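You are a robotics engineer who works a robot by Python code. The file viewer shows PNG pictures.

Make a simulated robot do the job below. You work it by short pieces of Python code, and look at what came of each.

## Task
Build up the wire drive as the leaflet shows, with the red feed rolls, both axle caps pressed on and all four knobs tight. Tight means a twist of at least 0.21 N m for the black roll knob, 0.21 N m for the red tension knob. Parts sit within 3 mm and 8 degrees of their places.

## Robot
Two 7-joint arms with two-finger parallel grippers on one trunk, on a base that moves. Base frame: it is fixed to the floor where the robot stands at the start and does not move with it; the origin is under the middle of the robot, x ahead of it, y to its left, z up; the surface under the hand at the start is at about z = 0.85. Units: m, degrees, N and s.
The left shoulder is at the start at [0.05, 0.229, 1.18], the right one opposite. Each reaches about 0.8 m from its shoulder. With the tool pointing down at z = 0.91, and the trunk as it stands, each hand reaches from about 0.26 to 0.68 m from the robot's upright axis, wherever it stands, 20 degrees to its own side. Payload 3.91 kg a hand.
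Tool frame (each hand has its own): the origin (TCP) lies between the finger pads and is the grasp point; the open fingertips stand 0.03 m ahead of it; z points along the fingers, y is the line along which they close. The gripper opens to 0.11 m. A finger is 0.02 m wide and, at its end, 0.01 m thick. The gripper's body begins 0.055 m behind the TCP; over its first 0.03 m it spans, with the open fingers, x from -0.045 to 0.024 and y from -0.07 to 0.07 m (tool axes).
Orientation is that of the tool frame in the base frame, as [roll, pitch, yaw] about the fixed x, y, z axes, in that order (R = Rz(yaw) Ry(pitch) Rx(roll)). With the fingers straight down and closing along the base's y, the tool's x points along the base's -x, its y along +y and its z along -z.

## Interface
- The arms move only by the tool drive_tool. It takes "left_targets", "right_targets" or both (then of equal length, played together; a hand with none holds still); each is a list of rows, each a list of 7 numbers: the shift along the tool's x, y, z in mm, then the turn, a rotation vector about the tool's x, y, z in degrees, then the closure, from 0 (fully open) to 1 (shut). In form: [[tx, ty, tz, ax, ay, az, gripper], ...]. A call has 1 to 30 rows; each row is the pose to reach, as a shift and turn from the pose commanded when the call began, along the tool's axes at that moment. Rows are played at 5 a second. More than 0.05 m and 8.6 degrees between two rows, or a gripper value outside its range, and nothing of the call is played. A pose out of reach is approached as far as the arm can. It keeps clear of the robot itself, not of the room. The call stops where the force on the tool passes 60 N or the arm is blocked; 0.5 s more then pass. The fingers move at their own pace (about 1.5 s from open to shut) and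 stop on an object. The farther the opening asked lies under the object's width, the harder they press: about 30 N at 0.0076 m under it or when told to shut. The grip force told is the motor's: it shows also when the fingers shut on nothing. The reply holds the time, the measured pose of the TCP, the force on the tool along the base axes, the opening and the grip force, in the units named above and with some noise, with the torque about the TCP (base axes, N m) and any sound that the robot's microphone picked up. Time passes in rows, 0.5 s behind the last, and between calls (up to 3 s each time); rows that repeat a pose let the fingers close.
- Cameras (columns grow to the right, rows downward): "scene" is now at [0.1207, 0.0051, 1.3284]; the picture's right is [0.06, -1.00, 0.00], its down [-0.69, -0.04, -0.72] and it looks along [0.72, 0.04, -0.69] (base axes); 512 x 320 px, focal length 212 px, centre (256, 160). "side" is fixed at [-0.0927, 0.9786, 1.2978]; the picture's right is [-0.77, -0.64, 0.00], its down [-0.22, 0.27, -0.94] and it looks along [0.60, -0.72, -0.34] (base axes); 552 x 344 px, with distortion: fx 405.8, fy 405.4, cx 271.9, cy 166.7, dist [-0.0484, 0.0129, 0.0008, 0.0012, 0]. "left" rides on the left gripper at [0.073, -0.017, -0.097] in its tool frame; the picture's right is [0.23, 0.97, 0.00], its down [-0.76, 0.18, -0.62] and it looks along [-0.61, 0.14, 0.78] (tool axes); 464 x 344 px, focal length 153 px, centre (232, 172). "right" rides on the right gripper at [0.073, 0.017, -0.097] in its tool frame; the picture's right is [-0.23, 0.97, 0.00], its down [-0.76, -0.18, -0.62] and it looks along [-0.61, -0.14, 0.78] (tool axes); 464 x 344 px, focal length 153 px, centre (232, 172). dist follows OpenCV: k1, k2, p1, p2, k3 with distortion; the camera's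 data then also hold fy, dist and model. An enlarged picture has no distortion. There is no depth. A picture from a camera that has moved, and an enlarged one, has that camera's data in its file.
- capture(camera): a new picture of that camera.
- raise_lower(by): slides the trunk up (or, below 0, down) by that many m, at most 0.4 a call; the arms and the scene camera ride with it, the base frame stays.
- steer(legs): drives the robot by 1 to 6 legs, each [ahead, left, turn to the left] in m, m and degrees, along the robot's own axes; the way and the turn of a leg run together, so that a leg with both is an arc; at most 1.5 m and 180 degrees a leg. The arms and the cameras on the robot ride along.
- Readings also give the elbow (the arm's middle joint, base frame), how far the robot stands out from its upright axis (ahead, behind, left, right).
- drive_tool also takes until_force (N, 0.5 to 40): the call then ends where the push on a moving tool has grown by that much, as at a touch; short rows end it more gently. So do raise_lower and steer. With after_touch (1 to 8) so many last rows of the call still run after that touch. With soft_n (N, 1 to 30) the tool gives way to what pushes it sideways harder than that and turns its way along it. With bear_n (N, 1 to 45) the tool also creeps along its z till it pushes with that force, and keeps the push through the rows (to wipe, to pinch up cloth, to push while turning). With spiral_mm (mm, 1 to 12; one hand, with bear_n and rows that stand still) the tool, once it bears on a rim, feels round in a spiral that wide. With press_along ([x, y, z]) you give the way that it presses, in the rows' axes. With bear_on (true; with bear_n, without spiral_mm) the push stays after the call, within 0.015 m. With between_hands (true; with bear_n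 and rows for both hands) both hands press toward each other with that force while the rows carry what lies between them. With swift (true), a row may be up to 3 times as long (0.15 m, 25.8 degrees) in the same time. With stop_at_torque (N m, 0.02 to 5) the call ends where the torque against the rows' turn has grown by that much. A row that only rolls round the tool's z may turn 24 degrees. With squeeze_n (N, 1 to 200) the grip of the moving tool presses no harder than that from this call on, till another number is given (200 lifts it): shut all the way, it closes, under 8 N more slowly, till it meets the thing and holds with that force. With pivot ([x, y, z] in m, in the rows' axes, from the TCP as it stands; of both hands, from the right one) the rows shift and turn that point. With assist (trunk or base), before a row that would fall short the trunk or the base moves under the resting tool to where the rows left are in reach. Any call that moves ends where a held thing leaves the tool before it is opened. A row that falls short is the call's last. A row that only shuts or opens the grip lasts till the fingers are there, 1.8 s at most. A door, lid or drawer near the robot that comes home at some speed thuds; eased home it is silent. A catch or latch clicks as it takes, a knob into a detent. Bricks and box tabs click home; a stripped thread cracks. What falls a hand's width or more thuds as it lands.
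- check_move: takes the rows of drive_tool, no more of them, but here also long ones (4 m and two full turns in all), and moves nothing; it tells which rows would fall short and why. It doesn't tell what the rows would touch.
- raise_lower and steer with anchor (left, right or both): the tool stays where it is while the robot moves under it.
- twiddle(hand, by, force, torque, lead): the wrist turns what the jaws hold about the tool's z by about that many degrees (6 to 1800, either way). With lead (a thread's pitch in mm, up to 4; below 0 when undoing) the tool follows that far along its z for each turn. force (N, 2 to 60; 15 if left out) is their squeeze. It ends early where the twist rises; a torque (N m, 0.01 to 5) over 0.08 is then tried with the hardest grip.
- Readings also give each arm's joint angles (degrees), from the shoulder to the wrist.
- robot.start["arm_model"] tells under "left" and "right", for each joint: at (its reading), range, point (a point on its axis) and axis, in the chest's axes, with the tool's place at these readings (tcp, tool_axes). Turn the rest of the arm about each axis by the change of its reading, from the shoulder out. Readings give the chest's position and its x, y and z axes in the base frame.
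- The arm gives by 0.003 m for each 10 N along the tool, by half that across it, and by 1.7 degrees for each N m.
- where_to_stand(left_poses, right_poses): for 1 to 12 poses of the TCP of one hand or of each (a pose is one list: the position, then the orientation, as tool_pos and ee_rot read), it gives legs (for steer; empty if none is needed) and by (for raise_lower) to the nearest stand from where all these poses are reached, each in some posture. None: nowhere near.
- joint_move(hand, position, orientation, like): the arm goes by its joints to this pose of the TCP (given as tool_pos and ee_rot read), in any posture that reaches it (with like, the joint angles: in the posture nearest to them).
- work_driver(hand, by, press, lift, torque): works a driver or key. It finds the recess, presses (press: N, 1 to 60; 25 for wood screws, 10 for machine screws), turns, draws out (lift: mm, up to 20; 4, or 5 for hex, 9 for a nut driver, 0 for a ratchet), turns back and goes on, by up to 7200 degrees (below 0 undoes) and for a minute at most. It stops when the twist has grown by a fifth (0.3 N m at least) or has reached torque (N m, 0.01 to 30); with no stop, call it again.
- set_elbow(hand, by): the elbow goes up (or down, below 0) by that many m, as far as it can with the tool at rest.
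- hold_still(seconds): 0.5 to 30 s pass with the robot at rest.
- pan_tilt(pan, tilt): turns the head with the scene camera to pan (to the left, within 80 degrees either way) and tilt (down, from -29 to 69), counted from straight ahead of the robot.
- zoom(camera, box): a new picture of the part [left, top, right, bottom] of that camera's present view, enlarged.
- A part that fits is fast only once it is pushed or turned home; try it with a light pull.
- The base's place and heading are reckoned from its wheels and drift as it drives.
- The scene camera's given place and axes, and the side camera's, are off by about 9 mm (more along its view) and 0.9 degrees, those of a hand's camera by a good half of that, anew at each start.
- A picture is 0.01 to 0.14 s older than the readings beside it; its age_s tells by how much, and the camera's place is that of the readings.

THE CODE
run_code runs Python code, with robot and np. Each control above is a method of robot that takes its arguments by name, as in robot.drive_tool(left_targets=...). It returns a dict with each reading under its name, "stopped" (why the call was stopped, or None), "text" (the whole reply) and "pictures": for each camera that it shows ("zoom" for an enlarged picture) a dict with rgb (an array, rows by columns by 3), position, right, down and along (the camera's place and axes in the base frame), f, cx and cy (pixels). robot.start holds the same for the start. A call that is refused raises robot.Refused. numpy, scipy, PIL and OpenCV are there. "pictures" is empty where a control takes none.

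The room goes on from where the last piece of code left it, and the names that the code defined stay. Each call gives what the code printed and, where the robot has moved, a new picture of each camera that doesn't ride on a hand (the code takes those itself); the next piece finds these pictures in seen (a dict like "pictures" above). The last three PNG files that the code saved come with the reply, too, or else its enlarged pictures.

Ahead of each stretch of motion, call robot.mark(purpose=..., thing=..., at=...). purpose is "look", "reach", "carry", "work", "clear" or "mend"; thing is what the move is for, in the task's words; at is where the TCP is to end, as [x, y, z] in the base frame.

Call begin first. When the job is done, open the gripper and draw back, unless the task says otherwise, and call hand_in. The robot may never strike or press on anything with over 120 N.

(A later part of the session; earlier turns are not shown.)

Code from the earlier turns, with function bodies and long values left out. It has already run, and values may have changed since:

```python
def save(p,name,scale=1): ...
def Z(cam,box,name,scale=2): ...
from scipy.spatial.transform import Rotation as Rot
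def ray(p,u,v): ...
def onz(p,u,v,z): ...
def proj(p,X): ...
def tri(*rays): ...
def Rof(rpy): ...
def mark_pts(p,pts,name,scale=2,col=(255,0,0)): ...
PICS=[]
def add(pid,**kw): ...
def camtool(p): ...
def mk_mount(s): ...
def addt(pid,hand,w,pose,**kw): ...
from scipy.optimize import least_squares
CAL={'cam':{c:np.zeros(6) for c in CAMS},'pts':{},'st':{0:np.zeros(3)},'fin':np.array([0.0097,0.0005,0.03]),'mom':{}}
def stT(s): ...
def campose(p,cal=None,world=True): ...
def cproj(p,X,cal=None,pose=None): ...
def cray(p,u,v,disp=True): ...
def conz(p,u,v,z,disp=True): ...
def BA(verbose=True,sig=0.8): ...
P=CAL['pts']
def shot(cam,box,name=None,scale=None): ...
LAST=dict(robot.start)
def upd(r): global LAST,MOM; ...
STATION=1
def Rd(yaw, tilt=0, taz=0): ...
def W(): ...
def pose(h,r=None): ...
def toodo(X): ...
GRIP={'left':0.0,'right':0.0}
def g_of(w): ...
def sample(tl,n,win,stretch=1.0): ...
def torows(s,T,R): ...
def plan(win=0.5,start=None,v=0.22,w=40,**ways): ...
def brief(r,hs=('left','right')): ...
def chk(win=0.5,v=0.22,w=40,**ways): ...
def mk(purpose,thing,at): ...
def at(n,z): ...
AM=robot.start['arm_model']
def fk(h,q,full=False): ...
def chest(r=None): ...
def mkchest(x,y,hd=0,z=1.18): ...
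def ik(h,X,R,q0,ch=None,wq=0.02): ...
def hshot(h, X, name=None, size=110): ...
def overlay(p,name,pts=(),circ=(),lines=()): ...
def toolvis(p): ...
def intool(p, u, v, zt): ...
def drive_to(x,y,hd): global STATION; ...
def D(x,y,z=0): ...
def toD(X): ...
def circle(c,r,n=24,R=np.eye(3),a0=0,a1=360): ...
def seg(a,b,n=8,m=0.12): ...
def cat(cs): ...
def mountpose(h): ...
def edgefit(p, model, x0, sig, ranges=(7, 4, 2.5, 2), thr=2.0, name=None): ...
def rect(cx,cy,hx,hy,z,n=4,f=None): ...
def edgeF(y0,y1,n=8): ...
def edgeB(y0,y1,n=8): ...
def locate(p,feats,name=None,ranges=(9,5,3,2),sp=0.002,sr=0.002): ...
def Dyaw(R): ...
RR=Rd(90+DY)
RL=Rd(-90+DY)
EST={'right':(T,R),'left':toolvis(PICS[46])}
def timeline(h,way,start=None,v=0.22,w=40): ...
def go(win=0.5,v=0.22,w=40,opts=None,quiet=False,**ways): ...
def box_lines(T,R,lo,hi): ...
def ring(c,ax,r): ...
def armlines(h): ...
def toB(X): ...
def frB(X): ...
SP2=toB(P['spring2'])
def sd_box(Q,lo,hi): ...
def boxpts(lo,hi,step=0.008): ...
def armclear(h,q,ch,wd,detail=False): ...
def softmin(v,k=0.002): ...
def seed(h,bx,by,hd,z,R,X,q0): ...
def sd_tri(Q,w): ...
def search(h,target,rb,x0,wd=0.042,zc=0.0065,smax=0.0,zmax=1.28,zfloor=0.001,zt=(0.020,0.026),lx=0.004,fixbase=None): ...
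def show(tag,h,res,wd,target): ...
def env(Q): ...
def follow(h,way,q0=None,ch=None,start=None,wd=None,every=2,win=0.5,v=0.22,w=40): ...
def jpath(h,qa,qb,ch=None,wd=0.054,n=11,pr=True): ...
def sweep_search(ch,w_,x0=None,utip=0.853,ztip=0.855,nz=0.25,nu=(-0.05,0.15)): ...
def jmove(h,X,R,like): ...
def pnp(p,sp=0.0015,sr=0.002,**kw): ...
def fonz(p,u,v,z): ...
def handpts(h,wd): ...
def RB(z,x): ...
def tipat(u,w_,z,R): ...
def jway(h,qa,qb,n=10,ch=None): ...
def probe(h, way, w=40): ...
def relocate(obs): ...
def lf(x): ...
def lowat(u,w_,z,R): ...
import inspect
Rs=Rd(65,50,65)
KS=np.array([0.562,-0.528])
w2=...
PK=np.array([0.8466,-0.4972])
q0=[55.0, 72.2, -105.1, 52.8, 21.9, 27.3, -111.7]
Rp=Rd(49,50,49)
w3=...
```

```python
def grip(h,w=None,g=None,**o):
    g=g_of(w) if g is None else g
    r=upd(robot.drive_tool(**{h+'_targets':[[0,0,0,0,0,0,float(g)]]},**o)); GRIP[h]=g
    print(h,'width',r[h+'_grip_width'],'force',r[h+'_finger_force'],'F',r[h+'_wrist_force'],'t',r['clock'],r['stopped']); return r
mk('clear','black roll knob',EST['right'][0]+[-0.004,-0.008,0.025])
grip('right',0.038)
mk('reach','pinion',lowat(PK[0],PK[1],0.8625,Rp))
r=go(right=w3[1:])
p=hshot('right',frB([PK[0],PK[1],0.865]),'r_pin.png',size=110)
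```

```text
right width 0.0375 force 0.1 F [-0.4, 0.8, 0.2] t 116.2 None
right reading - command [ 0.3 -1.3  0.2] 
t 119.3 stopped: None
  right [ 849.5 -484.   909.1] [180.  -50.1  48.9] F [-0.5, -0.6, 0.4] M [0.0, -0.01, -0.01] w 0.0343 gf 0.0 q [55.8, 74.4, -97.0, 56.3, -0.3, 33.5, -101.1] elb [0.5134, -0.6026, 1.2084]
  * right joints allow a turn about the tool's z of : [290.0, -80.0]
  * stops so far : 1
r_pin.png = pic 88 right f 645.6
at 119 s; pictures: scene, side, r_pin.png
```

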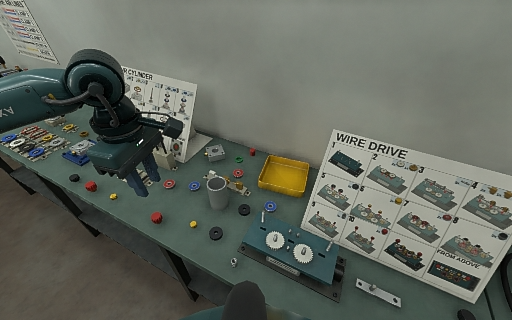

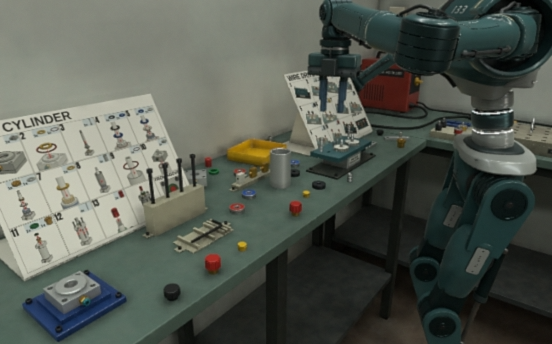

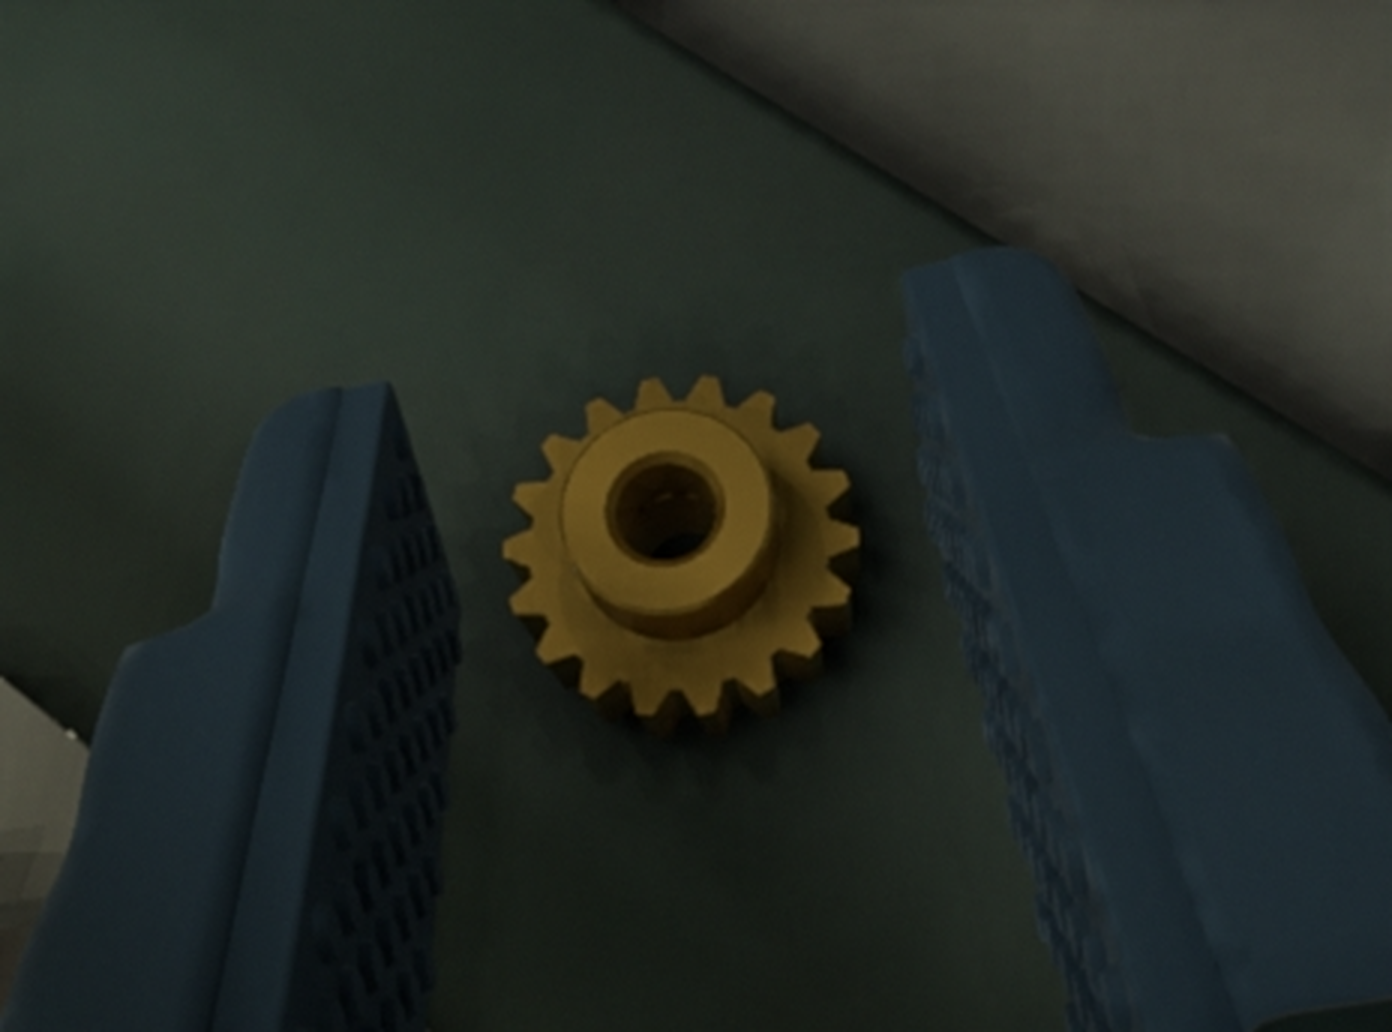

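```python
p=PICS[88]
hub={83:(398,412),85:(280,335),86:(266,345),88:(667,508)}
os_,ds=zip(*[cray(PICS[i],*hub[i]) for i in hub])
def trir(os_,ds):
    A=sum(np.eye(3)-np.outer(d,d)/(d@d) for d in ds);b=sum((np.eye(3)-np.outer(d,d)/(d@d))@o for o,d in zip(os_,ds));return np.linalg.solve(A,b)
print('hub tri',toB(trir(os_,ds)))
tips=[(707,376),(650,379),(595,402),(547,439),(516,492),(503,551),(512,608),(541,658),(588,695),(646,713),(709,712),(768,689),(816,647),(848,595),(859,537),(847,478),(815,428),(766,393)]
for z in (0.859,0.861,0.863):
    Q=np.array([conz(p,u,v,z) for u,v in tips]); s=least_squares(lambda x:np.linalg.norm(Q[:,:2]-x[:2],axis=1)-x[2],[*Q.mean(0)[:2],0.015]);print(z,toB([*s.x[:2],z]),s.x[2])
for z in (0.867,0.869,0.871):
    c0=conz(p,667,508,z)
    x,inf=edgefit(p,lambda x:(*circle([x[0],x[1],z],x[2],40),campose(p)),[c0[0],c0[1],0.0087],[.002,.002,.002],ranges=(3,2,2))
    print(z,toB([x[0],x[1],z]),x[2],inf)
Tv,Rv=toolvis(p); print('vis-est',(Tv-EST['right'][0])*1000,np.degrees(Rot.from_matrix(Rv@EST['right'][1].T).as_rotvec()))
```

```text
hub tri [ 0.8461 -0.4959  0.8673]
0.859 [ 0.845  -0.4956  0.859 ] 0.015644327392702828
0.861 [ 0.8446 -0.4962  0.861 ] 0.015451413695621953
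0.863 [ 0.8442 -0.4968  0.863 ] 0.015258499998541066
0.867 [ 0.8451 -0.4954  0.867 ] 0.00875960165346426 (40, 40, 0.27)
0.869 [ 0.8447 -0.496   0.869 ] 0.008647300866020164 (40, 40, 0.27)
0.871 [ 0.8443 -0.4967  0.871 ] 0.008534395483086946 (40, 40, 0.27)
vis-est [-0.7483 -0.5305  0.6062] [ 0.0535  0.0897 -0.036 ]
at 119 s; pictures: none, as the robot has not moved
```

```python
EST['right']=(Tv,Rv); PK=np.array([0.8446,-0.4962])
w4=[dict(p=lowat(PK[0],PK[1],0.872,Rp),R=Rp,w=0.029,v=0.06),dict(p=lowat(PK[0],PK[1],0.8625,Rp),v=0.04)]
r=go(right=w4,win=0.4)
p=hshot('right',frB([PK[0],PK[1],0.865]),'r_pin.png',size=90)
print(toB(conz(p,696,516,0.869)))
```

```text
right reading - command [ 2.3  0.5 -1.4] 
t 120.5 stopped: None
  right [ 855.2 -474.1  888. ] [180.  -50.1  48.9] F [0.4, 0.3, -0.3] M [0.03, 0.0, 0.01] w 0.0287 gf 0.0 q [52.9, 70.5, -95.5, 51.9, 1.9, 33.9, -103.4] elb [0.5187, -0.5912, 1.1933]
  * right joints allow a turn about the tool's z of : [290.0, -80.0]
  * stops so far : 1
r_pin.png = pic 89 right f 788.2
[ 0.8439 -0.4974  0.869 ]
at 121 s; pictures: scene, side, r_pin.png
```

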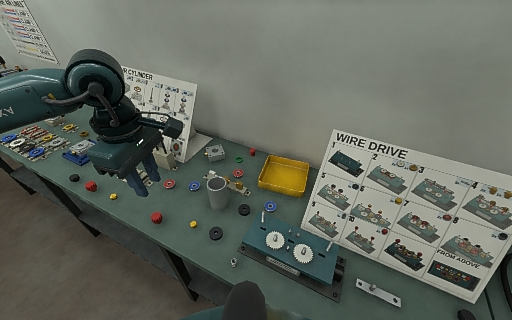

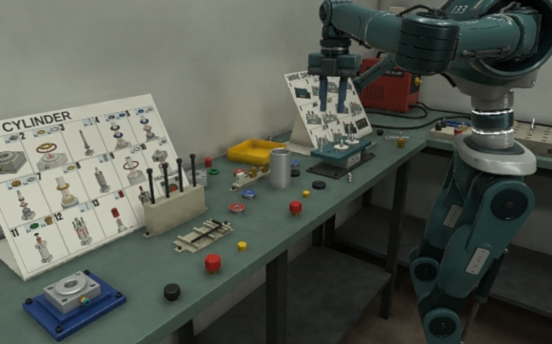

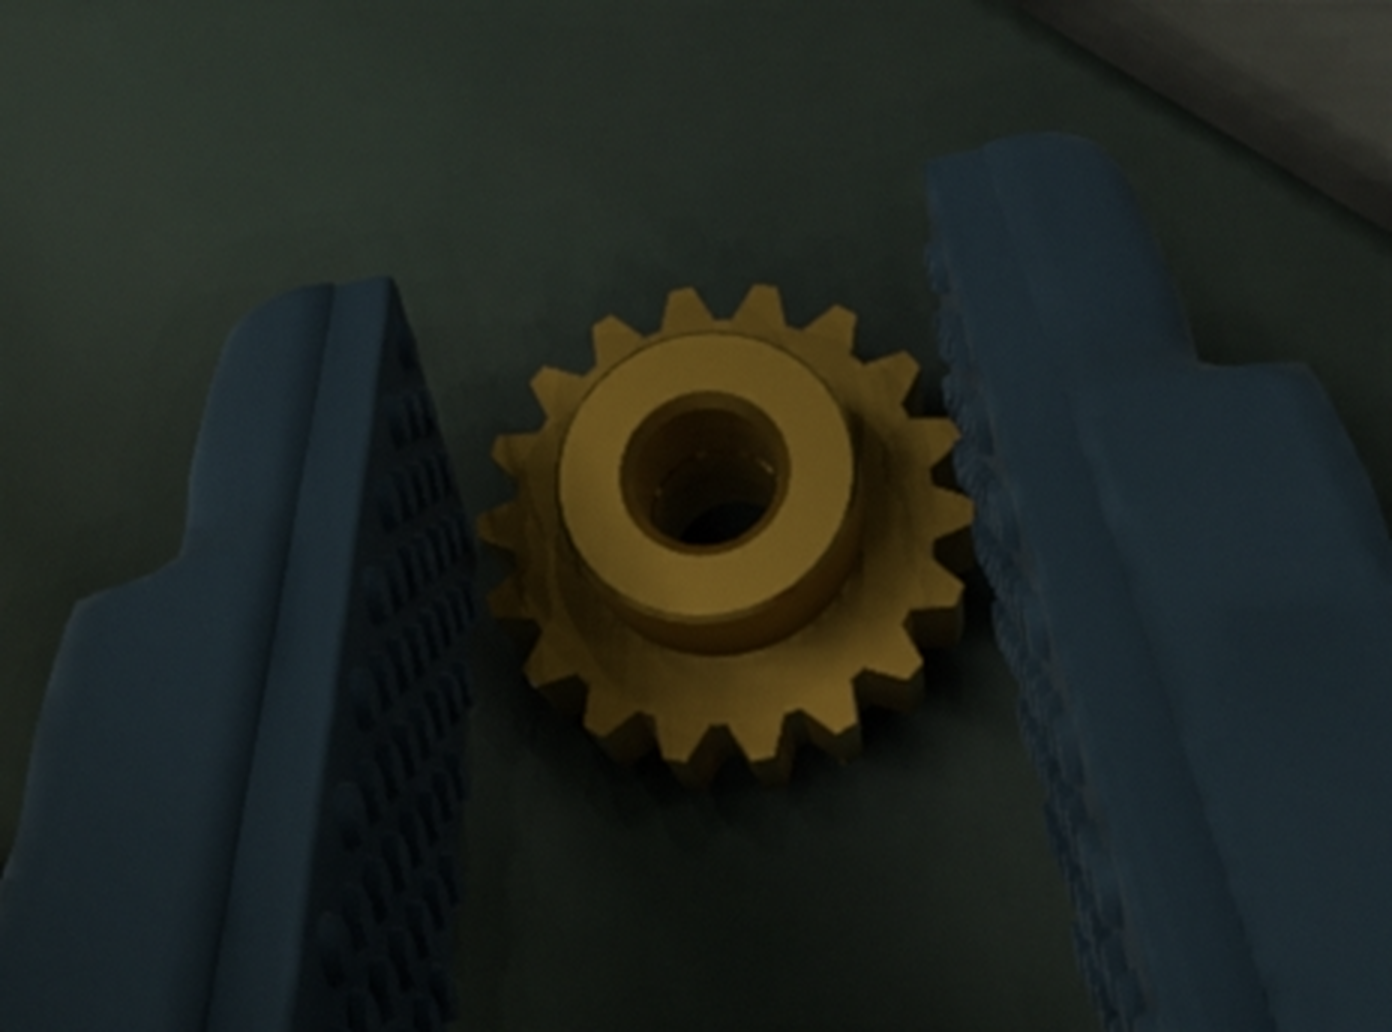

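```python
grip('right',g=1)
p=hshot('right',frB([PK[0],PK[1],0.865]),'r_pin.png',size=90)
```

```text
right width 0.0166 force 30.1 F [0.0, -0.4, 0.7] t 121.3 None
r_pin.png = pic 90 right f 788.2
at 121 s; pictures: scene, side, r_pin.png
```

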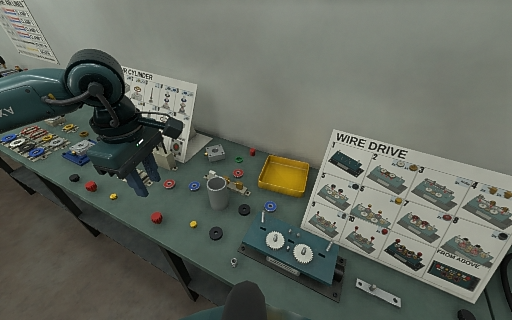

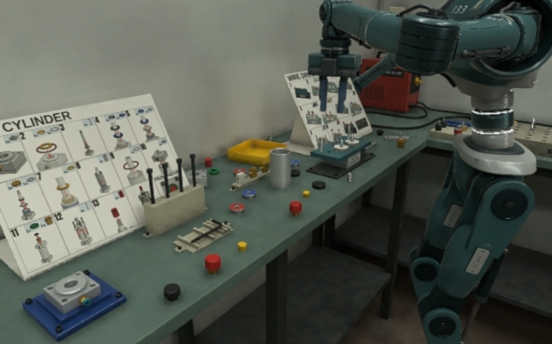

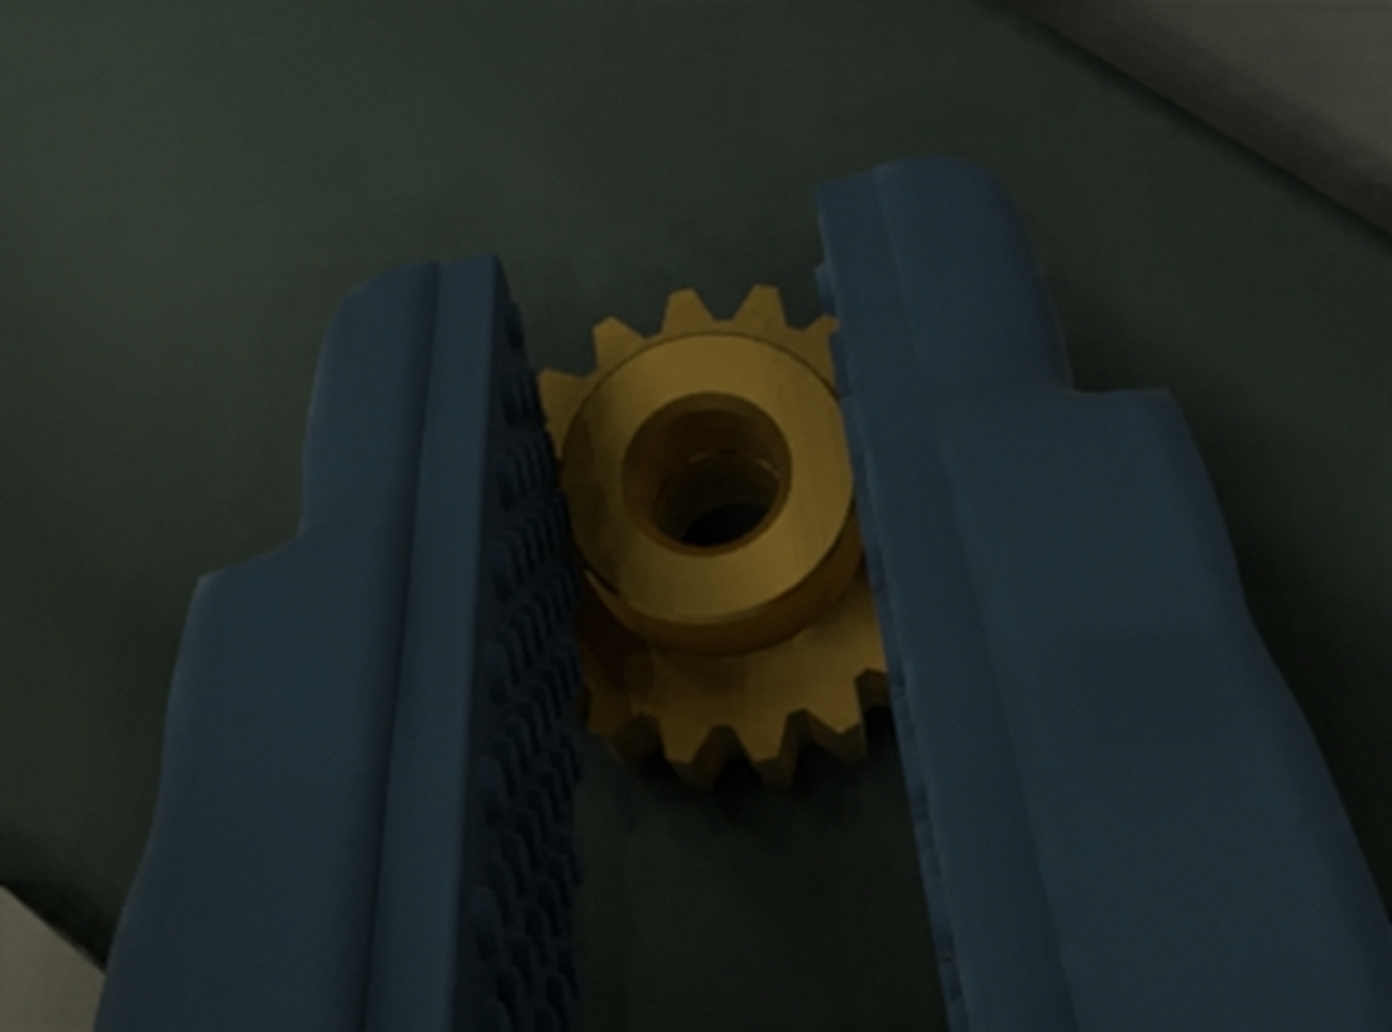

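```python
p=PICS[90]; Tc,Rc=EST['right']; up_t=Rc.T@[0,0,1]
def heldfit(p,h,c0,r0,up,name=None,fixr=False,ranges=(4,3,2,2),a0=0,a1=360):
    # circle (centre c0 in the tool frame, normal up) fitted within its plane
    e1=np.cross([0,1,0],up);e1/=np.linalg.norm(e1);e2=np.cross(up,e1);Q=np.column_stack([e1,e2,up])
    x,inf=edgefit(p,lambda x:(*circle(c0+e1*x[0]+e2*x[1],x[2],40,Q,a0,a1),mountpose(h)),[0,0,r0],[.002,.002,1e-5 if fixr else .001],ranges=ranges,name=name)
    return c0+e1*x[0]+e2*x[1],x[2],inf
c0=Rc.T@(frB([PK[0],PK[1],0.8693])-Tc); print('expected',c0*1000)
print(heldfit(p,'right',c0,0.0047,up_t,name='ov.png'))
print(heldfit(PICS[89],'right',c0,0.00865,up_t))
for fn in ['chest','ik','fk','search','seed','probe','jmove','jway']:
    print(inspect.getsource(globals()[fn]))
print(LAST['text'])
```

```text
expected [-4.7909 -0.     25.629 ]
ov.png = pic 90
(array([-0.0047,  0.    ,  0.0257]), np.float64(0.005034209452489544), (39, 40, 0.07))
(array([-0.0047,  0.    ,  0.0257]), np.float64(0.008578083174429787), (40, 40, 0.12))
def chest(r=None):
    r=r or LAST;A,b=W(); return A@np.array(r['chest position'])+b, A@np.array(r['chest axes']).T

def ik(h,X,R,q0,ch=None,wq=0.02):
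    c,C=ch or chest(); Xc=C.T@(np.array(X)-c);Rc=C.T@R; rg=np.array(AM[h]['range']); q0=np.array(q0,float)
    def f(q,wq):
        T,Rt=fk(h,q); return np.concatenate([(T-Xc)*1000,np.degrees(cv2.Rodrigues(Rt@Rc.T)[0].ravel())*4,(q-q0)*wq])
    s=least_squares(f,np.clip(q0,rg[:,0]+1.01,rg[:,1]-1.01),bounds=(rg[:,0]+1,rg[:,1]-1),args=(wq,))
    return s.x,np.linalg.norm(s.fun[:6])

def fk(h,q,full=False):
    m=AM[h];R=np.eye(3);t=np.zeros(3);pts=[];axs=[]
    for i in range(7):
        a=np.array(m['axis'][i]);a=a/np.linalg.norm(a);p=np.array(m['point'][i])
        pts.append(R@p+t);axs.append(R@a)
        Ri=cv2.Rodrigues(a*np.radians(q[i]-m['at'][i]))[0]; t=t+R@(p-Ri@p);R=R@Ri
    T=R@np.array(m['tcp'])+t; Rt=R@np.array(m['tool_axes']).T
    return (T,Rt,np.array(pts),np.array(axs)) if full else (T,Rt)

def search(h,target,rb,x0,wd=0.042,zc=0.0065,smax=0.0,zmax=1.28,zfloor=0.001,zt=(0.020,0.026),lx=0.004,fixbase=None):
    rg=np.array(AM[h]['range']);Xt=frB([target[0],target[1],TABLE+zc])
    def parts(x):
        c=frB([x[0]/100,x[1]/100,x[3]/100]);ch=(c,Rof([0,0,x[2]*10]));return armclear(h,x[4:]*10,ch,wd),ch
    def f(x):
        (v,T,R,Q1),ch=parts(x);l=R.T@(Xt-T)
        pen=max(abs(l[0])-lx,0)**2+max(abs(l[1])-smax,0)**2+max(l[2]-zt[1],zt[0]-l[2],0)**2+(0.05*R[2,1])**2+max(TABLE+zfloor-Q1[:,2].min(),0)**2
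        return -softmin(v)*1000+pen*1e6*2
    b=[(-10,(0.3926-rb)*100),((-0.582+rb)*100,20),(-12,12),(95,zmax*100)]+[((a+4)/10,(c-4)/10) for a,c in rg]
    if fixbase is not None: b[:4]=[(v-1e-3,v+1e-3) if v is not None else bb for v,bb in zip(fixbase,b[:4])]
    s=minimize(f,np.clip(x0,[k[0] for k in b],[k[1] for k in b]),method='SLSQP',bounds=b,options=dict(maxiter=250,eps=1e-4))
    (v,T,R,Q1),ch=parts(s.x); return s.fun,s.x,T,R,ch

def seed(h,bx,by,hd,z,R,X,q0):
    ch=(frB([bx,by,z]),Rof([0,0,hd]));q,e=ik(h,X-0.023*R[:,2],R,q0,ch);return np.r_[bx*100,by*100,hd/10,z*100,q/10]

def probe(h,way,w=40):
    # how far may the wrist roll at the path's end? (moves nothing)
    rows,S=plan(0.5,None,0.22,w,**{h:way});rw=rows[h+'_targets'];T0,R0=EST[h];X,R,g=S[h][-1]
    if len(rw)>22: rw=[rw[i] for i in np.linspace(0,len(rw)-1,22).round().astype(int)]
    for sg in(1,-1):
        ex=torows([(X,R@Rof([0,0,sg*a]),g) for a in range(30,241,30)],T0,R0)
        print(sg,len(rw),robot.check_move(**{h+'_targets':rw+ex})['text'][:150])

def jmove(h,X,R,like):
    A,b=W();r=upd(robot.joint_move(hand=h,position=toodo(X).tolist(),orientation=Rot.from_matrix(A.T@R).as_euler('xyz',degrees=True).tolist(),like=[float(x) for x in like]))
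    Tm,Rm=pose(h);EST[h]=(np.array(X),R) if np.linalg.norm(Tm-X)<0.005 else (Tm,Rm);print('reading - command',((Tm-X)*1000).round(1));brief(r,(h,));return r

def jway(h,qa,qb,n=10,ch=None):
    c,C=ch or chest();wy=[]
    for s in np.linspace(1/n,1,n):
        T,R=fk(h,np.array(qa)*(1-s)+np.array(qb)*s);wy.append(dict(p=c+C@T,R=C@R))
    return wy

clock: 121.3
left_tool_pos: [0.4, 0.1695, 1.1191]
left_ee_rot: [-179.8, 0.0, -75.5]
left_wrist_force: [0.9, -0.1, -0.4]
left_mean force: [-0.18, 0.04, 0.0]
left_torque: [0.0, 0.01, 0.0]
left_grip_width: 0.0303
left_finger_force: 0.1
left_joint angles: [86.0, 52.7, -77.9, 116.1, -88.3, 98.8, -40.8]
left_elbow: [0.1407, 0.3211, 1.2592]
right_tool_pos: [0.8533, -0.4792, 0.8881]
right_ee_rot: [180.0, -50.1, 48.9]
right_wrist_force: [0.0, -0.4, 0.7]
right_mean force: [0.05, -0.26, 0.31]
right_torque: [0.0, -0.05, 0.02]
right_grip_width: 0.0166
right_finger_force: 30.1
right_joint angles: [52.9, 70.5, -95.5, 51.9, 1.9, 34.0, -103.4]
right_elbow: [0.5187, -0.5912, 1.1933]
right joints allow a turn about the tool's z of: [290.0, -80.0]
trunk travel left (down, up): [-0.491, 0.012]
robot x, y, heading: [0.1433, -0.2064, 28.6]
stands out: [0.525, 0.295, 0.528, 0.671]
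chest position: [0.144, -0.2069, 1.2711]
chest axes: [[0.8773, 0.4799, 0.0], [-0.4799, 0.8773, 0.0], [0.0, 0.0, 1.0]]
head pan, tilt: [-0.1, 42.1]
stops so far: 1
at 121 s; pictures: ov.png
```

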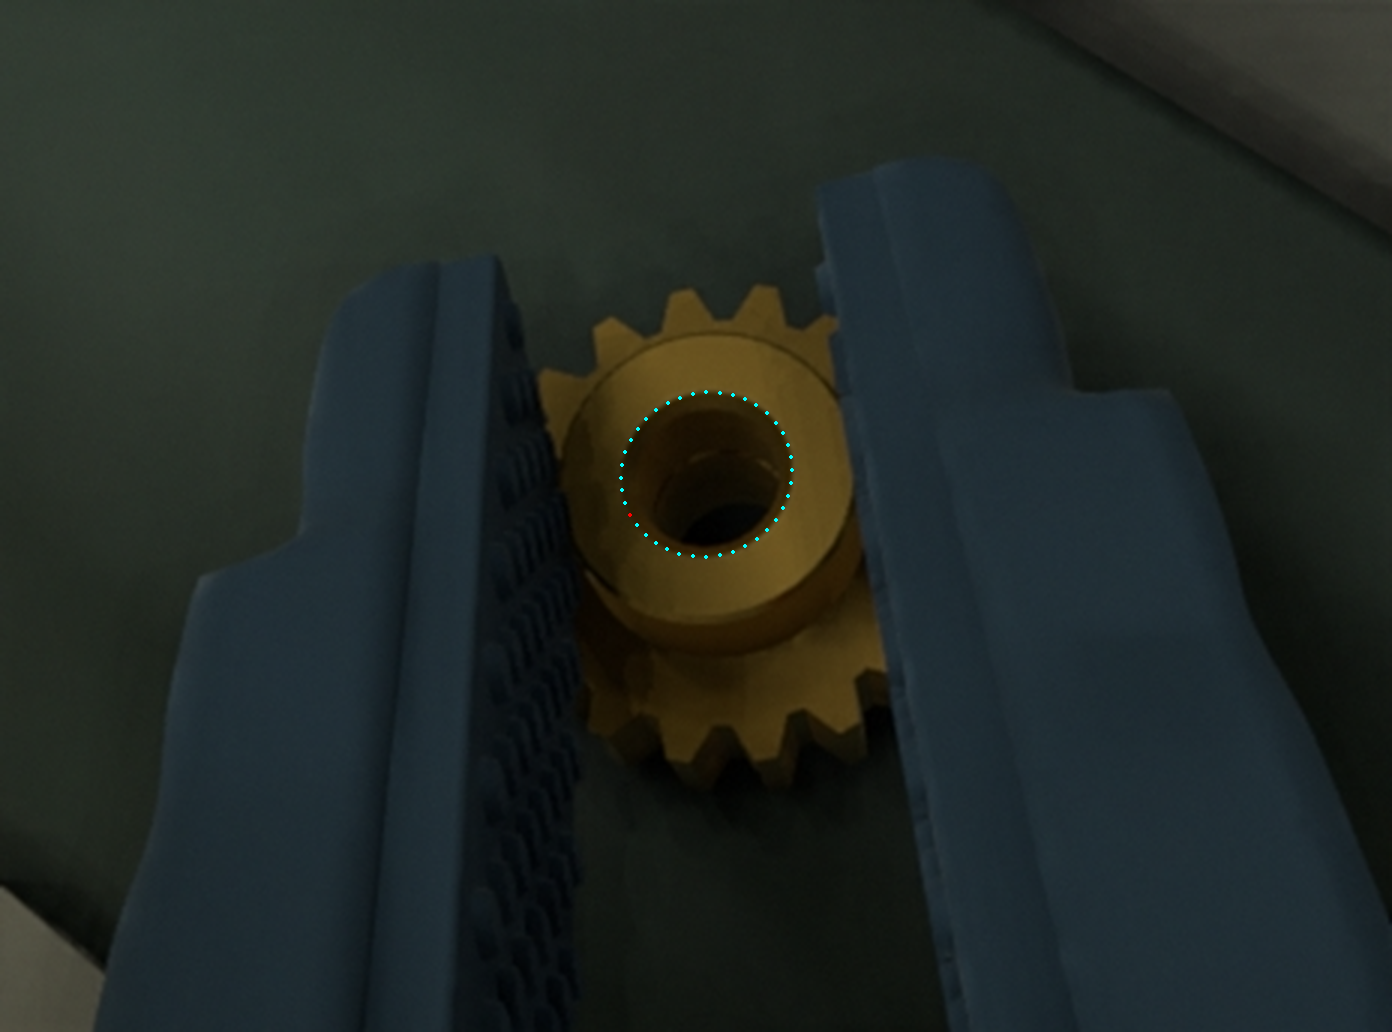

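```python
PINT=np.array([-0.0047,0,0.0257])-up_t*0.0183   # pinion's foot centre in the tool frame
print(np.array(AM['right']['range']).T,np.array(AM['left']['range']).T)
def over(X,R,loc): return np.array(X)-R@loc
Rq=Rd(17,50,17)
w5=[dict(p=lowat(PK[0]-0.004,PK[1]-0.005,0.885,Rp),v=0.1),dict(p=lowat(0.81,-0.565,0.905,Rp),v=0.16),dict(p=lowat(0.725,-0.615,0.93,Rp)),dict(p=lowat(0.60,-0.60,0.945,Rp)),dict(p=lowat(0.52,-0.48,0.96,Rp)),dict(p=lowat(0.485,-0.25,0.985,Rd(25,50,25)),R=Rd(25,50,25)),dict(p=over(D(-30,-4,45),Rq,PINT),R=Rq),dict(p=over(D(-26,0,22),Rq,PINT),v=0.08)]
q,st=follow('right',w5,every=2,wd=0.018)
c=chk(right=w5)
```

```text
[[ -66.  -23. -147.    2. -164. -115. -172.]
 [ 170.  147.  147.  144.  164.  115.  172.]] [[ -66.  -23. -147.    2. -164. -115. -172.]
 [ 170.  147.  147.  144.  164.  115.  172.]]
2 [ 830. -513.  903.] [  54.   74.  -96.   56.   -0.   33. -101.] err 0.0 elb [ 491. -614. 1207.] strutH 22.2 zmin 0.8765
4 [ 808. -557.  926.] [  53.   81.  -95.   59.    0.   37. -103.] err 0.0 elb [ 468. -637. 1227.] boardH 23.1 zmin 0.8988
6 [ 751. -605.  946.] [  50.   92.  -97.   68.    8.   40. -111.] err 0.0 elb [ 427. -666. 1263.] boardH 31.8 zmin 0.9189
8 [ 672. -622.  962.] [  51.  105. -104.   84.   15.   38. -122.] err 0.0 elb [ 373. -686. 1306.] boardH 33.0 zmin 0.935
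10 [ 590. -603.  972.] [  55.  117. -112.  101.   18.   33. -132.] err 0.0 elb [ 315. -692. 1338.] boardH 55.7 zmin 0.9453
12 [ 538. -536.  981.] [  59.  125. -117.  120.   19.   21. -139.] err 0.0 elb [ 271. -691. 1349.] boardH 88.4 zmin 0.9545
14 [ 503. -458.  991.] [  72.  132. -127.  138.   18.    1. -143.] err 0.0 elb [ 224. -692. 1318.] boardH 122.7 zmin 0.9636
16 [ 489. -371. 1000.] [  72.  111. -139.  143.  -52.  -30.  -69.] err 40.9 elb [ 328. -698. 1287.] restH 87.2 zmin 0.9461
18 [ 475. -285. 1009.] [  67.   50. -141.  143.  -29. -100.  -59.] err 67.6 elb [ 552. -516. 1175.] restH 2.9 zmin 0.9275
20 [ 475. -198. 1004.] [  44.   37.  -96.  143.  -10. -114.  -83.] err 17.6 elb [ 520. -465. 1083.] restH 7.7 zmin 0.9667
22 [ 481. -136.  987.] [  33.   27.  -82.  134.  -15. -114.  -94.] err 0.0 elb [ 481. -428. 1033.] restH 0.5 zmin 0.9601
24 [ 484. -131.  973.] [  32.   27.  -82.  131.  -16. -111.  -93.] err 0.0 elb [ 477. -430. 1031.] restH -8.9 zmin 0.9461
25 [ 484. -131.  973.] [  32.   27.  -82.  131.  -16. -111.  -93.] err 0.0 elb [ 477. -430. 1031.] restH -9.0 zmin 0.9461
25 rows: right hand would fall short: row 15, 16, 17, 18, 19, 20, 21, 22, 23, 24, 25 (row 15: joint 4 at its end (1 is at the shoulder); short by 0.015 m and 1.0 degrees; another posture of the arm reaches the last pose; with assist the robot looks for a place from which the rows are in reach)
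at 121 s; pictures: scene, side
```

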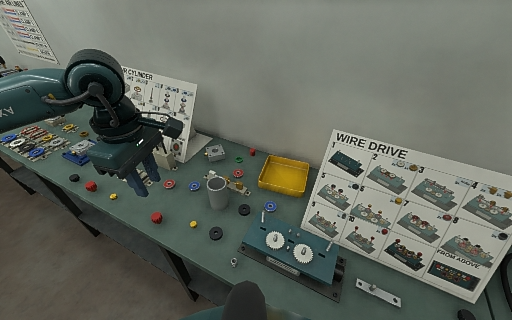

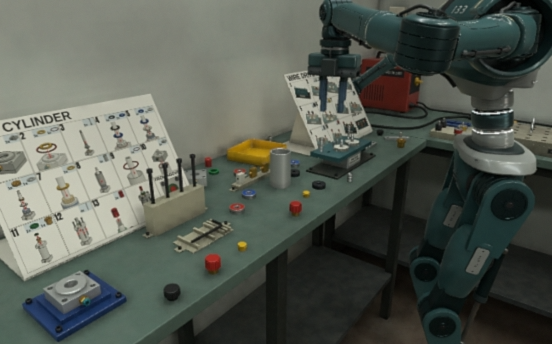

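```python
QN=[70,50,-75,100,-80,95,-40]
def reach(h,X,R,ch,q0=QN):
    best=None
    for j7 in (-100,0,100):
        q,e=ik(h,X,R,np.r_[q0[:6],j7],ch,0.01)
        if best is None or e<best[1]-0.5: best=(q,e)
    return best
jobs=[('right','l1',[0.541,-0.345,0.8825],RR),('right','l2',[0.515,-0.483,0.8825],Rd(134)),('right','leverR',D(20,-64,32),RR),('right','leverL',D(20,64,32),RR),('right','leverLhi',D(20,64,110),RR),('right','bk2',[0.582,-0.5045,0.89],RR),
('right','pr1',at('pr1',0.8825),RR),('right','pr2',at('pr2',0.8825),RR),('right','cap2',at('cap2',0.8825),RR),('right','sp1',[0.434,0.004,0.885],RR),('right','studR',D(20,-88,100),RR),
('left','wg',[0.647,0.234,0.912],RL),('left','og',[0.652,0.124,0.912],RL),('left','red2',at('red2',0.8825),RL),('left','red1',at('red1',0.8825),RL),('left','cap1',at('cap1',0.8825),RL),('left','bk1',at('bk1',0.89),RL),('left','rk1',at('rk1',0.895),RL),('left','rk2',at('rk2',0.895),RL),
('left','sR',D(0,-78,50),RL),('left','sL',D(0,78,50),RL),('left','shLhi',D(-20,36,110),RL),('left','sp2',lowat(SP2[0],SP2[1],0.858,Rd(-36,49,-36)),Rd(-36,49,-36)),('right','pinion',over(D(-26,0,1),Rq,PINT),Rq)]
for st_ in [(0.08,-0.03,0),(0.087,-0.0,-15),(0.087,-0.0,-25),(0.087,-0.046,-30)]:
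    ch=(np.array([st_[0],st_[1],1.18]),Rof([0,0,st_[2]]));print('---',st_)
    for h,n,X,R in jobs:
        q,e=reach(h,np.array(X),R,ch,QN if n not in('sp2','pinion') else [55,60,-90,70,0,30,-100]);print(' ',h[0],n,q.round(0).astype(int).tolist(),'' if e<1 else 'ERR %.0f'%e)
```

```text
--- (0.08, -0.03, 0)
  r l1 [75, 59, -89, 97, -99, 79, -53] 
  r l2 [68, 73, -82, 90, -96, 77, -117] 
  r leverR [74, 35, -77, 97, -102, 95, -32] 
  r leverL [82, 15, -87, 86, -98, 90, -21] 
  r leverLhi [90, 15, -84, 86, -91, 96, -21] 
  r bk2 [70, 62, -78, 70, -97, 81, -85] 
  r pr1 [70, -8, -87, 75, -111, 91, -11] 
  r pr2 [77, -11, -90, 49, -101, 83, -32] 
  r cap2 [72, -22, -90, 57, -107, 86, -12] ERR 2
  r sp1 [62, 10, -81, 102, -117, 99, -5] 
  r studR [86, 39, -80, 98, -92, 97, -33] 
  l wg [77, 38, -82, 70, -100, 86, -56] 
  l og [78, 24, -83, 66, -101, 87, -46] 
  l red2 [78, 14, -85, 35, -98, 82, -67] 
  l red1 [72, 64, -85, 91, -98, 79, -60] 
  l cap1 [62, 92, -83, 104, -94, 70, -75] 
  l bk1 [64, 88, -84, 63, -81, 72, -114] 
  l rk1 [59, 95, -79, 89, -87, 70, -93] 
  l rk2 [61, 73, -77, 124, -105, 82, -37] 
  l sR [82, -16, -84, 56, -101, 92, -16] 
  l sL [81, 14, -84, 90, -99, 94, -13] 
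  l shLhi [86, 7, -79, 88, -94, 100, -7] 
  l sp2 [75, -19, -114, 8, -58, 21, -20] ERR 54
  r pinion [68, 43, -94, 136, 16, -79, -97] 
--- (0.087, -0.0, -15)
  r l1 [71, 38, -81, 81, -104, 86, -65] 
  r l2 [75, 50, -86, 72, -97, 80, -126] 
  r leverR [80, 18, -84, 83, -100, 92, -43] 
  r leverL [79, -1, -83, 74, -103, 93, -33] 
  r leverLhi [88, -1, -81, 74, -95, 98, -32] 
  r bk2 [79, 34, -88, 43, -93, 81, -98] 
  r pr1 [74, -20, -94, 67, -105, 86, -19] 
  r pr2 [75, -22, -90, 44, -104, 81, -40] ERR 18
  r cap2 [68, -22, -90, 69, -112, 84, -16] ERR 44
  r sp1 [64, -1, -85, 95, -115, 97, -15] 
  r studR [86, 21, -81, 84, -94, 98, -45] 
  l wg [76, 62, -84, 90, -97, 83, -45] 
  l og [76, 47, -83, 87, -99, 86, -33] 
  l red2 [76, 43, -86, 67, -97, 81, -49] 
  l red1 [62, 87, -81, 107, -97, 72, -52] 
  l cap1 [66, 116, -97, 116, -93, 60, -73] 
  l bk1 [68, 114, -101, 77, -73, 62, -115] 
  l rk1 [66, 119, -97, 101, -83, 60, -94] 
  l rk2 [62, 95, -87, 137, -107, 72, -27] 
  l sR [84, 1, -87, 71, -97, 91, -3] 
  l sL [75, 29, -76, 103, -102, 99, -1] 
  l shLhi [84, 21, -77, 100, -93, 101, 5] 
  l sp2 [76, -7, -128, 8, -43, 23, -16] ERR 4
  r pinion [75, 33, -99, 128, 21, -68, -103] 
--- (0.087, -0.0, -25)
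  r l1 [75, 21, -85, 67, -103, 84, -71] 
  r l2 [76, 31, -84, 58, -99, 82, -132] 
  r leverR [82, 3, -87, 70, -98, 90, -50] 
  r leverL [80, -15, -86, 60, -101, 91, -42] 
  r leverLhi [90, -16, -82, 61, -94, 96, -41] 
  r bk2 [80, 5, -86, 8, -95, 80, -115] ERR 7
  r pr1 [68, -22, -90, 71, -113, 86, -25] ERR 35
  r pr2 [73, -22, -90, 55, -107, 76, -40] ERR 63
  r cap2 [64, -22, -90, 76, -117, 80, -20] ERR 85
  r sp1 [66, -11, -88, 86, -114, 95, -22] 
  r studR [88, 6, -83, 71, -94, 96, -52] 
  l wg [63, 79, -73, 99, -97, 81, -43] 
  l og [73, 64, -82, 97, -98, 84, -29] 
  l red2 [70, 61, -80, 79, -98, 80, -45] 
  l red1 [64, 104, -90, 112, -94, 64, -53] 
  l cap1 [69, 131, -106, 117, -91, 55, -79] 
  l bk1 [81, 128, -110, 75, -77, 66, -120] 
  l rk1 [74, 134, -106, 100, -83, 60, -100] 
  l rk2 [67, 112, -98, 142, -109, 65, -29] 
  l sR [78, 15, -78, 84, -103, 97, 4] 
  l sL [72, 43, -73, 113, -101, 99, 5] 
  l shLhi [83, 35, -75, 110, -92, 102, 11] 
  l sp2 [73, 22, -90, 46, 61, -28, -151] 
  r pinion [79, 21, -101, 120, 25, -61, -105] 
--- (0.087, -0.046, -30)
  r l1 [76, 9, -87, 63, -102, 84, -69] 
  r l2 [77, 22, -86, 58, -100, 83, -128] 
  r leverR [86, -11, -93, 60, -92, 86, -51] 
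  r leverL [82, -22, -90, 60, -98, 85, -40] ERR 28
  r leverLhi [95, -22, -90, 60, -85, 86, -40] ERR 27
  r bk2 [80, -4, -87, 8, -95, 80, -111] ERR 8
  r pr1 [63, -22, -90, 77, -118, 80, -24] ERR 88
  r pr2 [70, -22, -90, 63, -111, 71, -37] ERR 113
  r cap2 [56, -22, -90, 81, -124, 76, -22] ERR 137
  r sp1 [65, -22, -90, 78, -115, 93, -24] ERR 9
  r studR [89, -8, -84, 62, -93, 95, -53] 
  l wg [65, 93, -81, 100, -91, 75, -50] 
  l og [63, 79, -73, 102, -97, 82, -34] 
  l red2 [61, 74, -73, 84, -96, 78, -49] 
  l red1 [46, 115, -85, 108, -83, 51, -66] 
  l cap1 [72, 138, -110, 107, -85, 56, -93] 
  l bk1 [92, 129, -112, 55, -79, 72, -133] 
  l rk1 [80, 138, -110, 87, -80, 64, -112] 
  l rk2 [71, 129, -105, 139, -106, 61, -46] 
  l sR [74, 30, -75, 99, -102, 99, 9] 
  l sL [70, 60, -72, 124, -98, 96, 4] 
  l shLhi [81, 51, -73, 122, -90, 102, 12] 
  l sp2 [80, 39, -107, 63, 56, -23, -133] 
  r pinion [79, 8, -101, 113, 26, -63, -104]
at 121 s; pictures: none, as the robot has not moved
```

```python
for st_ in [(0.08,-0.03,0,1.271),(0.10,-0.03,0,1.271)]:
    ch=(np.array([st_[0],st_[1],st_[3]]),Rof([0,0,st_[2]]));print('---',st_)
    for h,n,X,R in jobs:
        q,e=reach(h,np.array(X),R,ch,QN if n not in('sp2','pinion') else [55,60,-90,70,0,30,-100]);print(' ',h[0],n,q.round(0).astype(int).tolist(),'' if e<1 else 'ERR %.0f'%e)
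w5=[dict(p=lowat(PK[0]-0.004,PK[1]-0.005,0.885,Rp),v=0.1),dict(p=lowat(0.81,-0.565,0.905,Rp),v=0.16),dict(p=lowat(0.725,-0.615,0.93,Rp)),dict(p=lowat(0.60,-0.60,0.955,Rp)),dict(p=lowat(0.53,-0.50,0.975,Rp))]
q,st=follow('right',w5,every=2,wd=0.018)
c0,C0=chest();ch=(np.array([0.09,-0.03,1.271]),np.eye(3));Q=C0.T
st2=(ch[0]+Q@(st[0]-c0),Q@st[1]);print(st2[0],Rot.from_matrix(st2[1]).as_euler('xyz',degrees=True))
w6=[dict(p=lowat(0.45,-0.30,0.985,Rq),R=Rq),dict(p=over(D(-30,-10,55),Rq,PINT),R=Rq),dict(p=over(D(-26,0,22),Rq,PINT),v=0.08)]
q2,st3=follow('right',w6,q0=q,ch=ch,start=st2,every=2,wd=0.018)
```

```text
--- (0.08, -0.03, 0, 1.271)
  r l1 [61, 54, -86, 89, -107, 71, -55] 
  r l2 [55, 67, -79, 82, -101, 67, -119] 
  r leverR [65, 33, -80, 92, -111, 87, -35] 
  r leverL [73, 13, -92, 81, -106, 82, -24] 
  r leverLhi [80, 15, -88, 86, -99, 89, -22] 
  r bk2 [60, 56, -77, 60, -98, 71, -88] 
  r pr1 [59, -9, -89, 65, -120, 83, -16] 
  r pr2 [67, -16, -91, 34, -107, 75, -39] 
  r cap2 [59, -22, -90, 51, -119, 80, -17] ERR 11
  r sp1 [51, 9, -84, 93, -128, 91, -11] 
  r studR [72, 38, -77, 97, -104, 93, -35] 
  l wg [76, 34, -97, 61, -94, 71, -59] 
  l og [74, 20, -95, 58, -97, 74, -49] 
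  l red2 [71, 1, -87, 8, -95, 71, -81] ERR 4
  l red1 [60, 58, -83, 82, -103, 69, -62] 
  l cap1 [52, 84, -86, 95, -98, 57, -74] 
  l bk1 [49, 80, -82, 53, -75, 60, -119] 
  l rk1 [46, 87, -79, 81, -87, 57, -95] 
  l rk2 [50, 68, -80, 116, -116, 72, -37] 
  l sR [72, -18, -88, 50, -108, 85, -19] 
  l sL [73, 14, -89, 86, -106, 86, -15] 
  l shLhi [75, 7, -82, 87, -106, 95, -9] 
  l sp2 [67, -18, -117, 8, -54, 14, -24] ERR 83
  r pinion [50, 42, -92, 126, 0, -71, -99] 
--- (0.1, -0.03, 0, 1.271)
  r l1 [60, 57, -86, 94, -108, 70, -53] 
  r l2 [56, 71, -83, 86, -100, 65, -117] 
  r leverR [65, 35, -81, 97, -111, 87, -32] 
  r leverL [65, 14, -82, 86, -114, 90, -22] 
  r leverLhi [78, 16, -86, 91, -101, 91, -18] 
  r bk2 [59, 60, -78, 66, -98, 70, -86] 
  r pr1 [57, -8, -88, 70, -123, 85, -13] 
  r pr2 [66, -12, -91, 44, -110, 76, -33] 
  r cap2 [58, -22, -90, 54, -121, 81, -14] ERR 7
  r sp1 [49, 10, -84, 97, -130, 93, -9] 
  r studR [76, 41, -85, 102, -101, 88, -31] 
  l wg [67, 37, -82, 69, -105, 78, -56] 
  l og [68, 24, -83, 65, -108, 80, -46] 
  l red2 [70, 13, -86, 32, -100, 73, -68] 
  l red1 [56, 61, -80, 87, -106, 70, -60] 
  l cap1 [48, 87, -84, 99, -99, 55, -73] 
  l bk1 [49, 83, -85, 57, -73, 58, -119] 
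  l rk1 [53, 90, -89, 84, -86, 54, -95] 
  l rk2 [48, 70, -81, 119, -118, 71, -35] 
  l sR [74, -16, -92, 57, -104, 84, -14] 
  l sL [65, 14, -81, 91, -114, 93, -14] 
  l shLhi [73, 8, -81, 92, -107, 97, -6] 
  l sp2 [66, -18, -114, 8, -59, 14, -22] ERR 67
  r pinion [48, 42, -92, 129, -3, -74, -99] 
2 [ 830. -513.  903.] [  54.   74.  -96.   56.   -0.   33. -101.] err 0.0 elb [ 491. -614. 1207.] strutH 22.2 zmin 0.8765
4 [ 808. -557.  926.] [  53.   81.  -95.   59.    0.   37. -103.] err 0.0 elb [ 468. -637. 1227.] boardH 23.1 zmin 0.8988
6 [ 751. -605.  946.] [  50.   92.  -97.   68.    8.   40. -111.] err 0.0 elb [ 427. -666. 1263.] boardH 31.8 zmin 0.9189
8 [ 672. -622.  965.] [  51.  106. -104.   84.   15.   38. -121.] err 0.0 elb [ 372. -686. 1308.] boardH 32.9 zmin 0.9383
10 [ 591. -604.  982.] [  53.  119. -110.  102.   17.   34. -130.] err 0.0 elb [ 311. -691. 1344.] boardH 59.4 zmin 0.9551
12 [ 538. -540.  996.] [  54.  127. -112.  121.   22.   23. -140.] err 0.0 elb [ 273. -686. 1366.] boardH 95.9 zmin 0.9695
14 [ 519. -512. 1002.] [  56.  130. -114.  128.   22.   18. -142.] err 0.0 elb [ 255. -685. 1367.] boardH 115.4 zmin 0.975
15 [ 519. -512. 1002.] [  56.  130. -114.  128.   22.   18. -142.] err 0.0 elb [ 255. -685. 1367.] boardH 115.4 zmin 0.975
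[ 0.2959 -0.472   1.0018] [180.     -50.      20.2819]
2 [ 299. -458. 1003.] [  60.  128. -115.  133.   24.   10. -143.] err 0.0 elb [ -37. -514. 1352.] restH 169.0 zmin 0.9763
4 [ 357. -393. 1007.] [  80.  120. -124.  142.   21.  -14. -138.] err 0.0 elb [ -20. -536. 1283.] restH 148.7 zmin 0.98
6 [ 414. -326. 1011.] [  97.   97. -138.  143.    3.  -34. -109.] err 7.6 elb [  95. -573. 1254.] restH 77.0 zmin 0.9794
8 [ 450. -248. 1010.] [  92.   67. -133.  143.   -1.  -57.  -85.] err 3.6 elb [ 253. -549. 1263.] restH 38.6 zmin 0.9808
10 [ 473. -166. 1006.] [  82.   46. -119.  138.    7.  -72.  -81.] err 0.0 elb [ 345. -485. 1231.] restH 19.6 zmin 0.9791
12 [ 483. -135.  984.] [  79.   38. -119.  132.    6.  -74.  -78.] err 0.0 elb [ 371. -451. 1213.] restH -2.6 zmin 0.957
14 [ 484. -131.  973.] [  78.   37. -119.  130.    5.  -74.  -77.] err 0.0 elb [ 374. -445. 1208.] restH -9.0 zmin 0.9461
at 121 s; pictures: none, as the robot has not moved
```

```python
def drive_to(x,y,hd,**o):
    global STATION
    c,C=chest(); h0=np.degrees(np.arctan2(C[1,0],C[0,0])); d=(C.T@(np.array([x,y,c[2]])-c))[:2]; th=np.radians(hd-h0) if abs(hd-h0)>1.5 else 0
    if th: d=np.linalg.solve(np.array([[np.sin(th),np.cos(th)-1],[1-np.cos(th),np.sin(th)]])/th,d)
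    print('leg',d,np.degrees(th))
    r=upd(robot.steer(legs=[[round(float(d[0]),4),round(float(d[1]),4),round(float(np.degrees(th)),2)]],**o))
    CAL['st'][STATION+1]=CAL['st'][STATION].copy(); STATION+=1
    for h in EST: EST[h]=pose(h)
    brief(r); print(r['chest position'],r['robot x, y, heading'],r['stands out']); return r
Rm_=Rd(40,50,40)
w5=[dict(p=lowat(PK[0]-0.004,PK[1]-0.005,0.885,Rp),v=0.1),dict(p=lowat(0.81,-0.565,0.905,Rp),v=0.16),dict(p=lowat(0.725,-0.615,0.93,Rp)),dict(p=lowat(0.61,-0.595,0.955,Rp)),dict(p=lowat(0.56,-0.48,0.97,Rm_),R=Rm_)]
q,st=follow('right',w5,every=2,wd=0.018)
for s in (0.25,0.5,0.75,1):
    ch=(c0*(1-s)+np.array([0.10,-0.03,1.271])*s,Rof([0,0,28.7*(1-s)]));q,e=ik('right',st[0],st[1],q,ch);print(s,q.round(0),round(e,1))
chk(right=w5)
```

```text
2 [ 830. -513.  903.] [  54.   74.  -96.   56.   -0.   33. -101.] err 0.0 elb [ 491. -614. 1207.] strutH 22.2 zmin 0.8765
4 [ 808. -557.  926.] [  53.   81.  -95.   59.    0.   37. -103.] err 0.0 elb [ 468. -637. 1227.] boardH 23.1 zmin 0.8988
6 [ 751. -605.  946.] [  50.   92.  -97.   68.    8.   40. -111.] err 0.0 elb [ 427. -666. 1263.] boardH 31.8 zmin 0.9189
8 [ 672. -620.  966.] [  51.  106. -103.   85.   15.   38. -121.] err 0.0 elb [ 372. -686. 1309.] boardH 30.7 zmin 0.9389
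10 [ 597. -593.  983.] [  53.  118. -109.  104.   18.   31. -130.] err 0.0 elb [ 313. -691. 1344.] boardH 48.7 zmin 0.9558
12 [ 559. -518.  993.] [  64.  126. -115.  125.   21.   10. -135.] err 0.0 elb [ 263. -693. 1338.] boardH 75.4 zmin 0.9664
14 [ 547. -490.  997.] [  70.  128. -120.  132.   21.    2. -136.] err 0.0 elb [ 243. -694. 1323.] boardH 87.8 zmin 0.97
0.25 [  58.  118. -106.  124.   20.    7. -130.] 0.0
0.5 [  41.  108.  -86.  115.   11.   13. -118.] 0.0
0.75 [ 27.  99. -65. 104. -14.  20. -92.] 0.0
1 [ 38.  86. -63.  91. -41.  33. -73.] 0.0
14 rows: every row is in reach
at 121 s; pictures: scene, side
```

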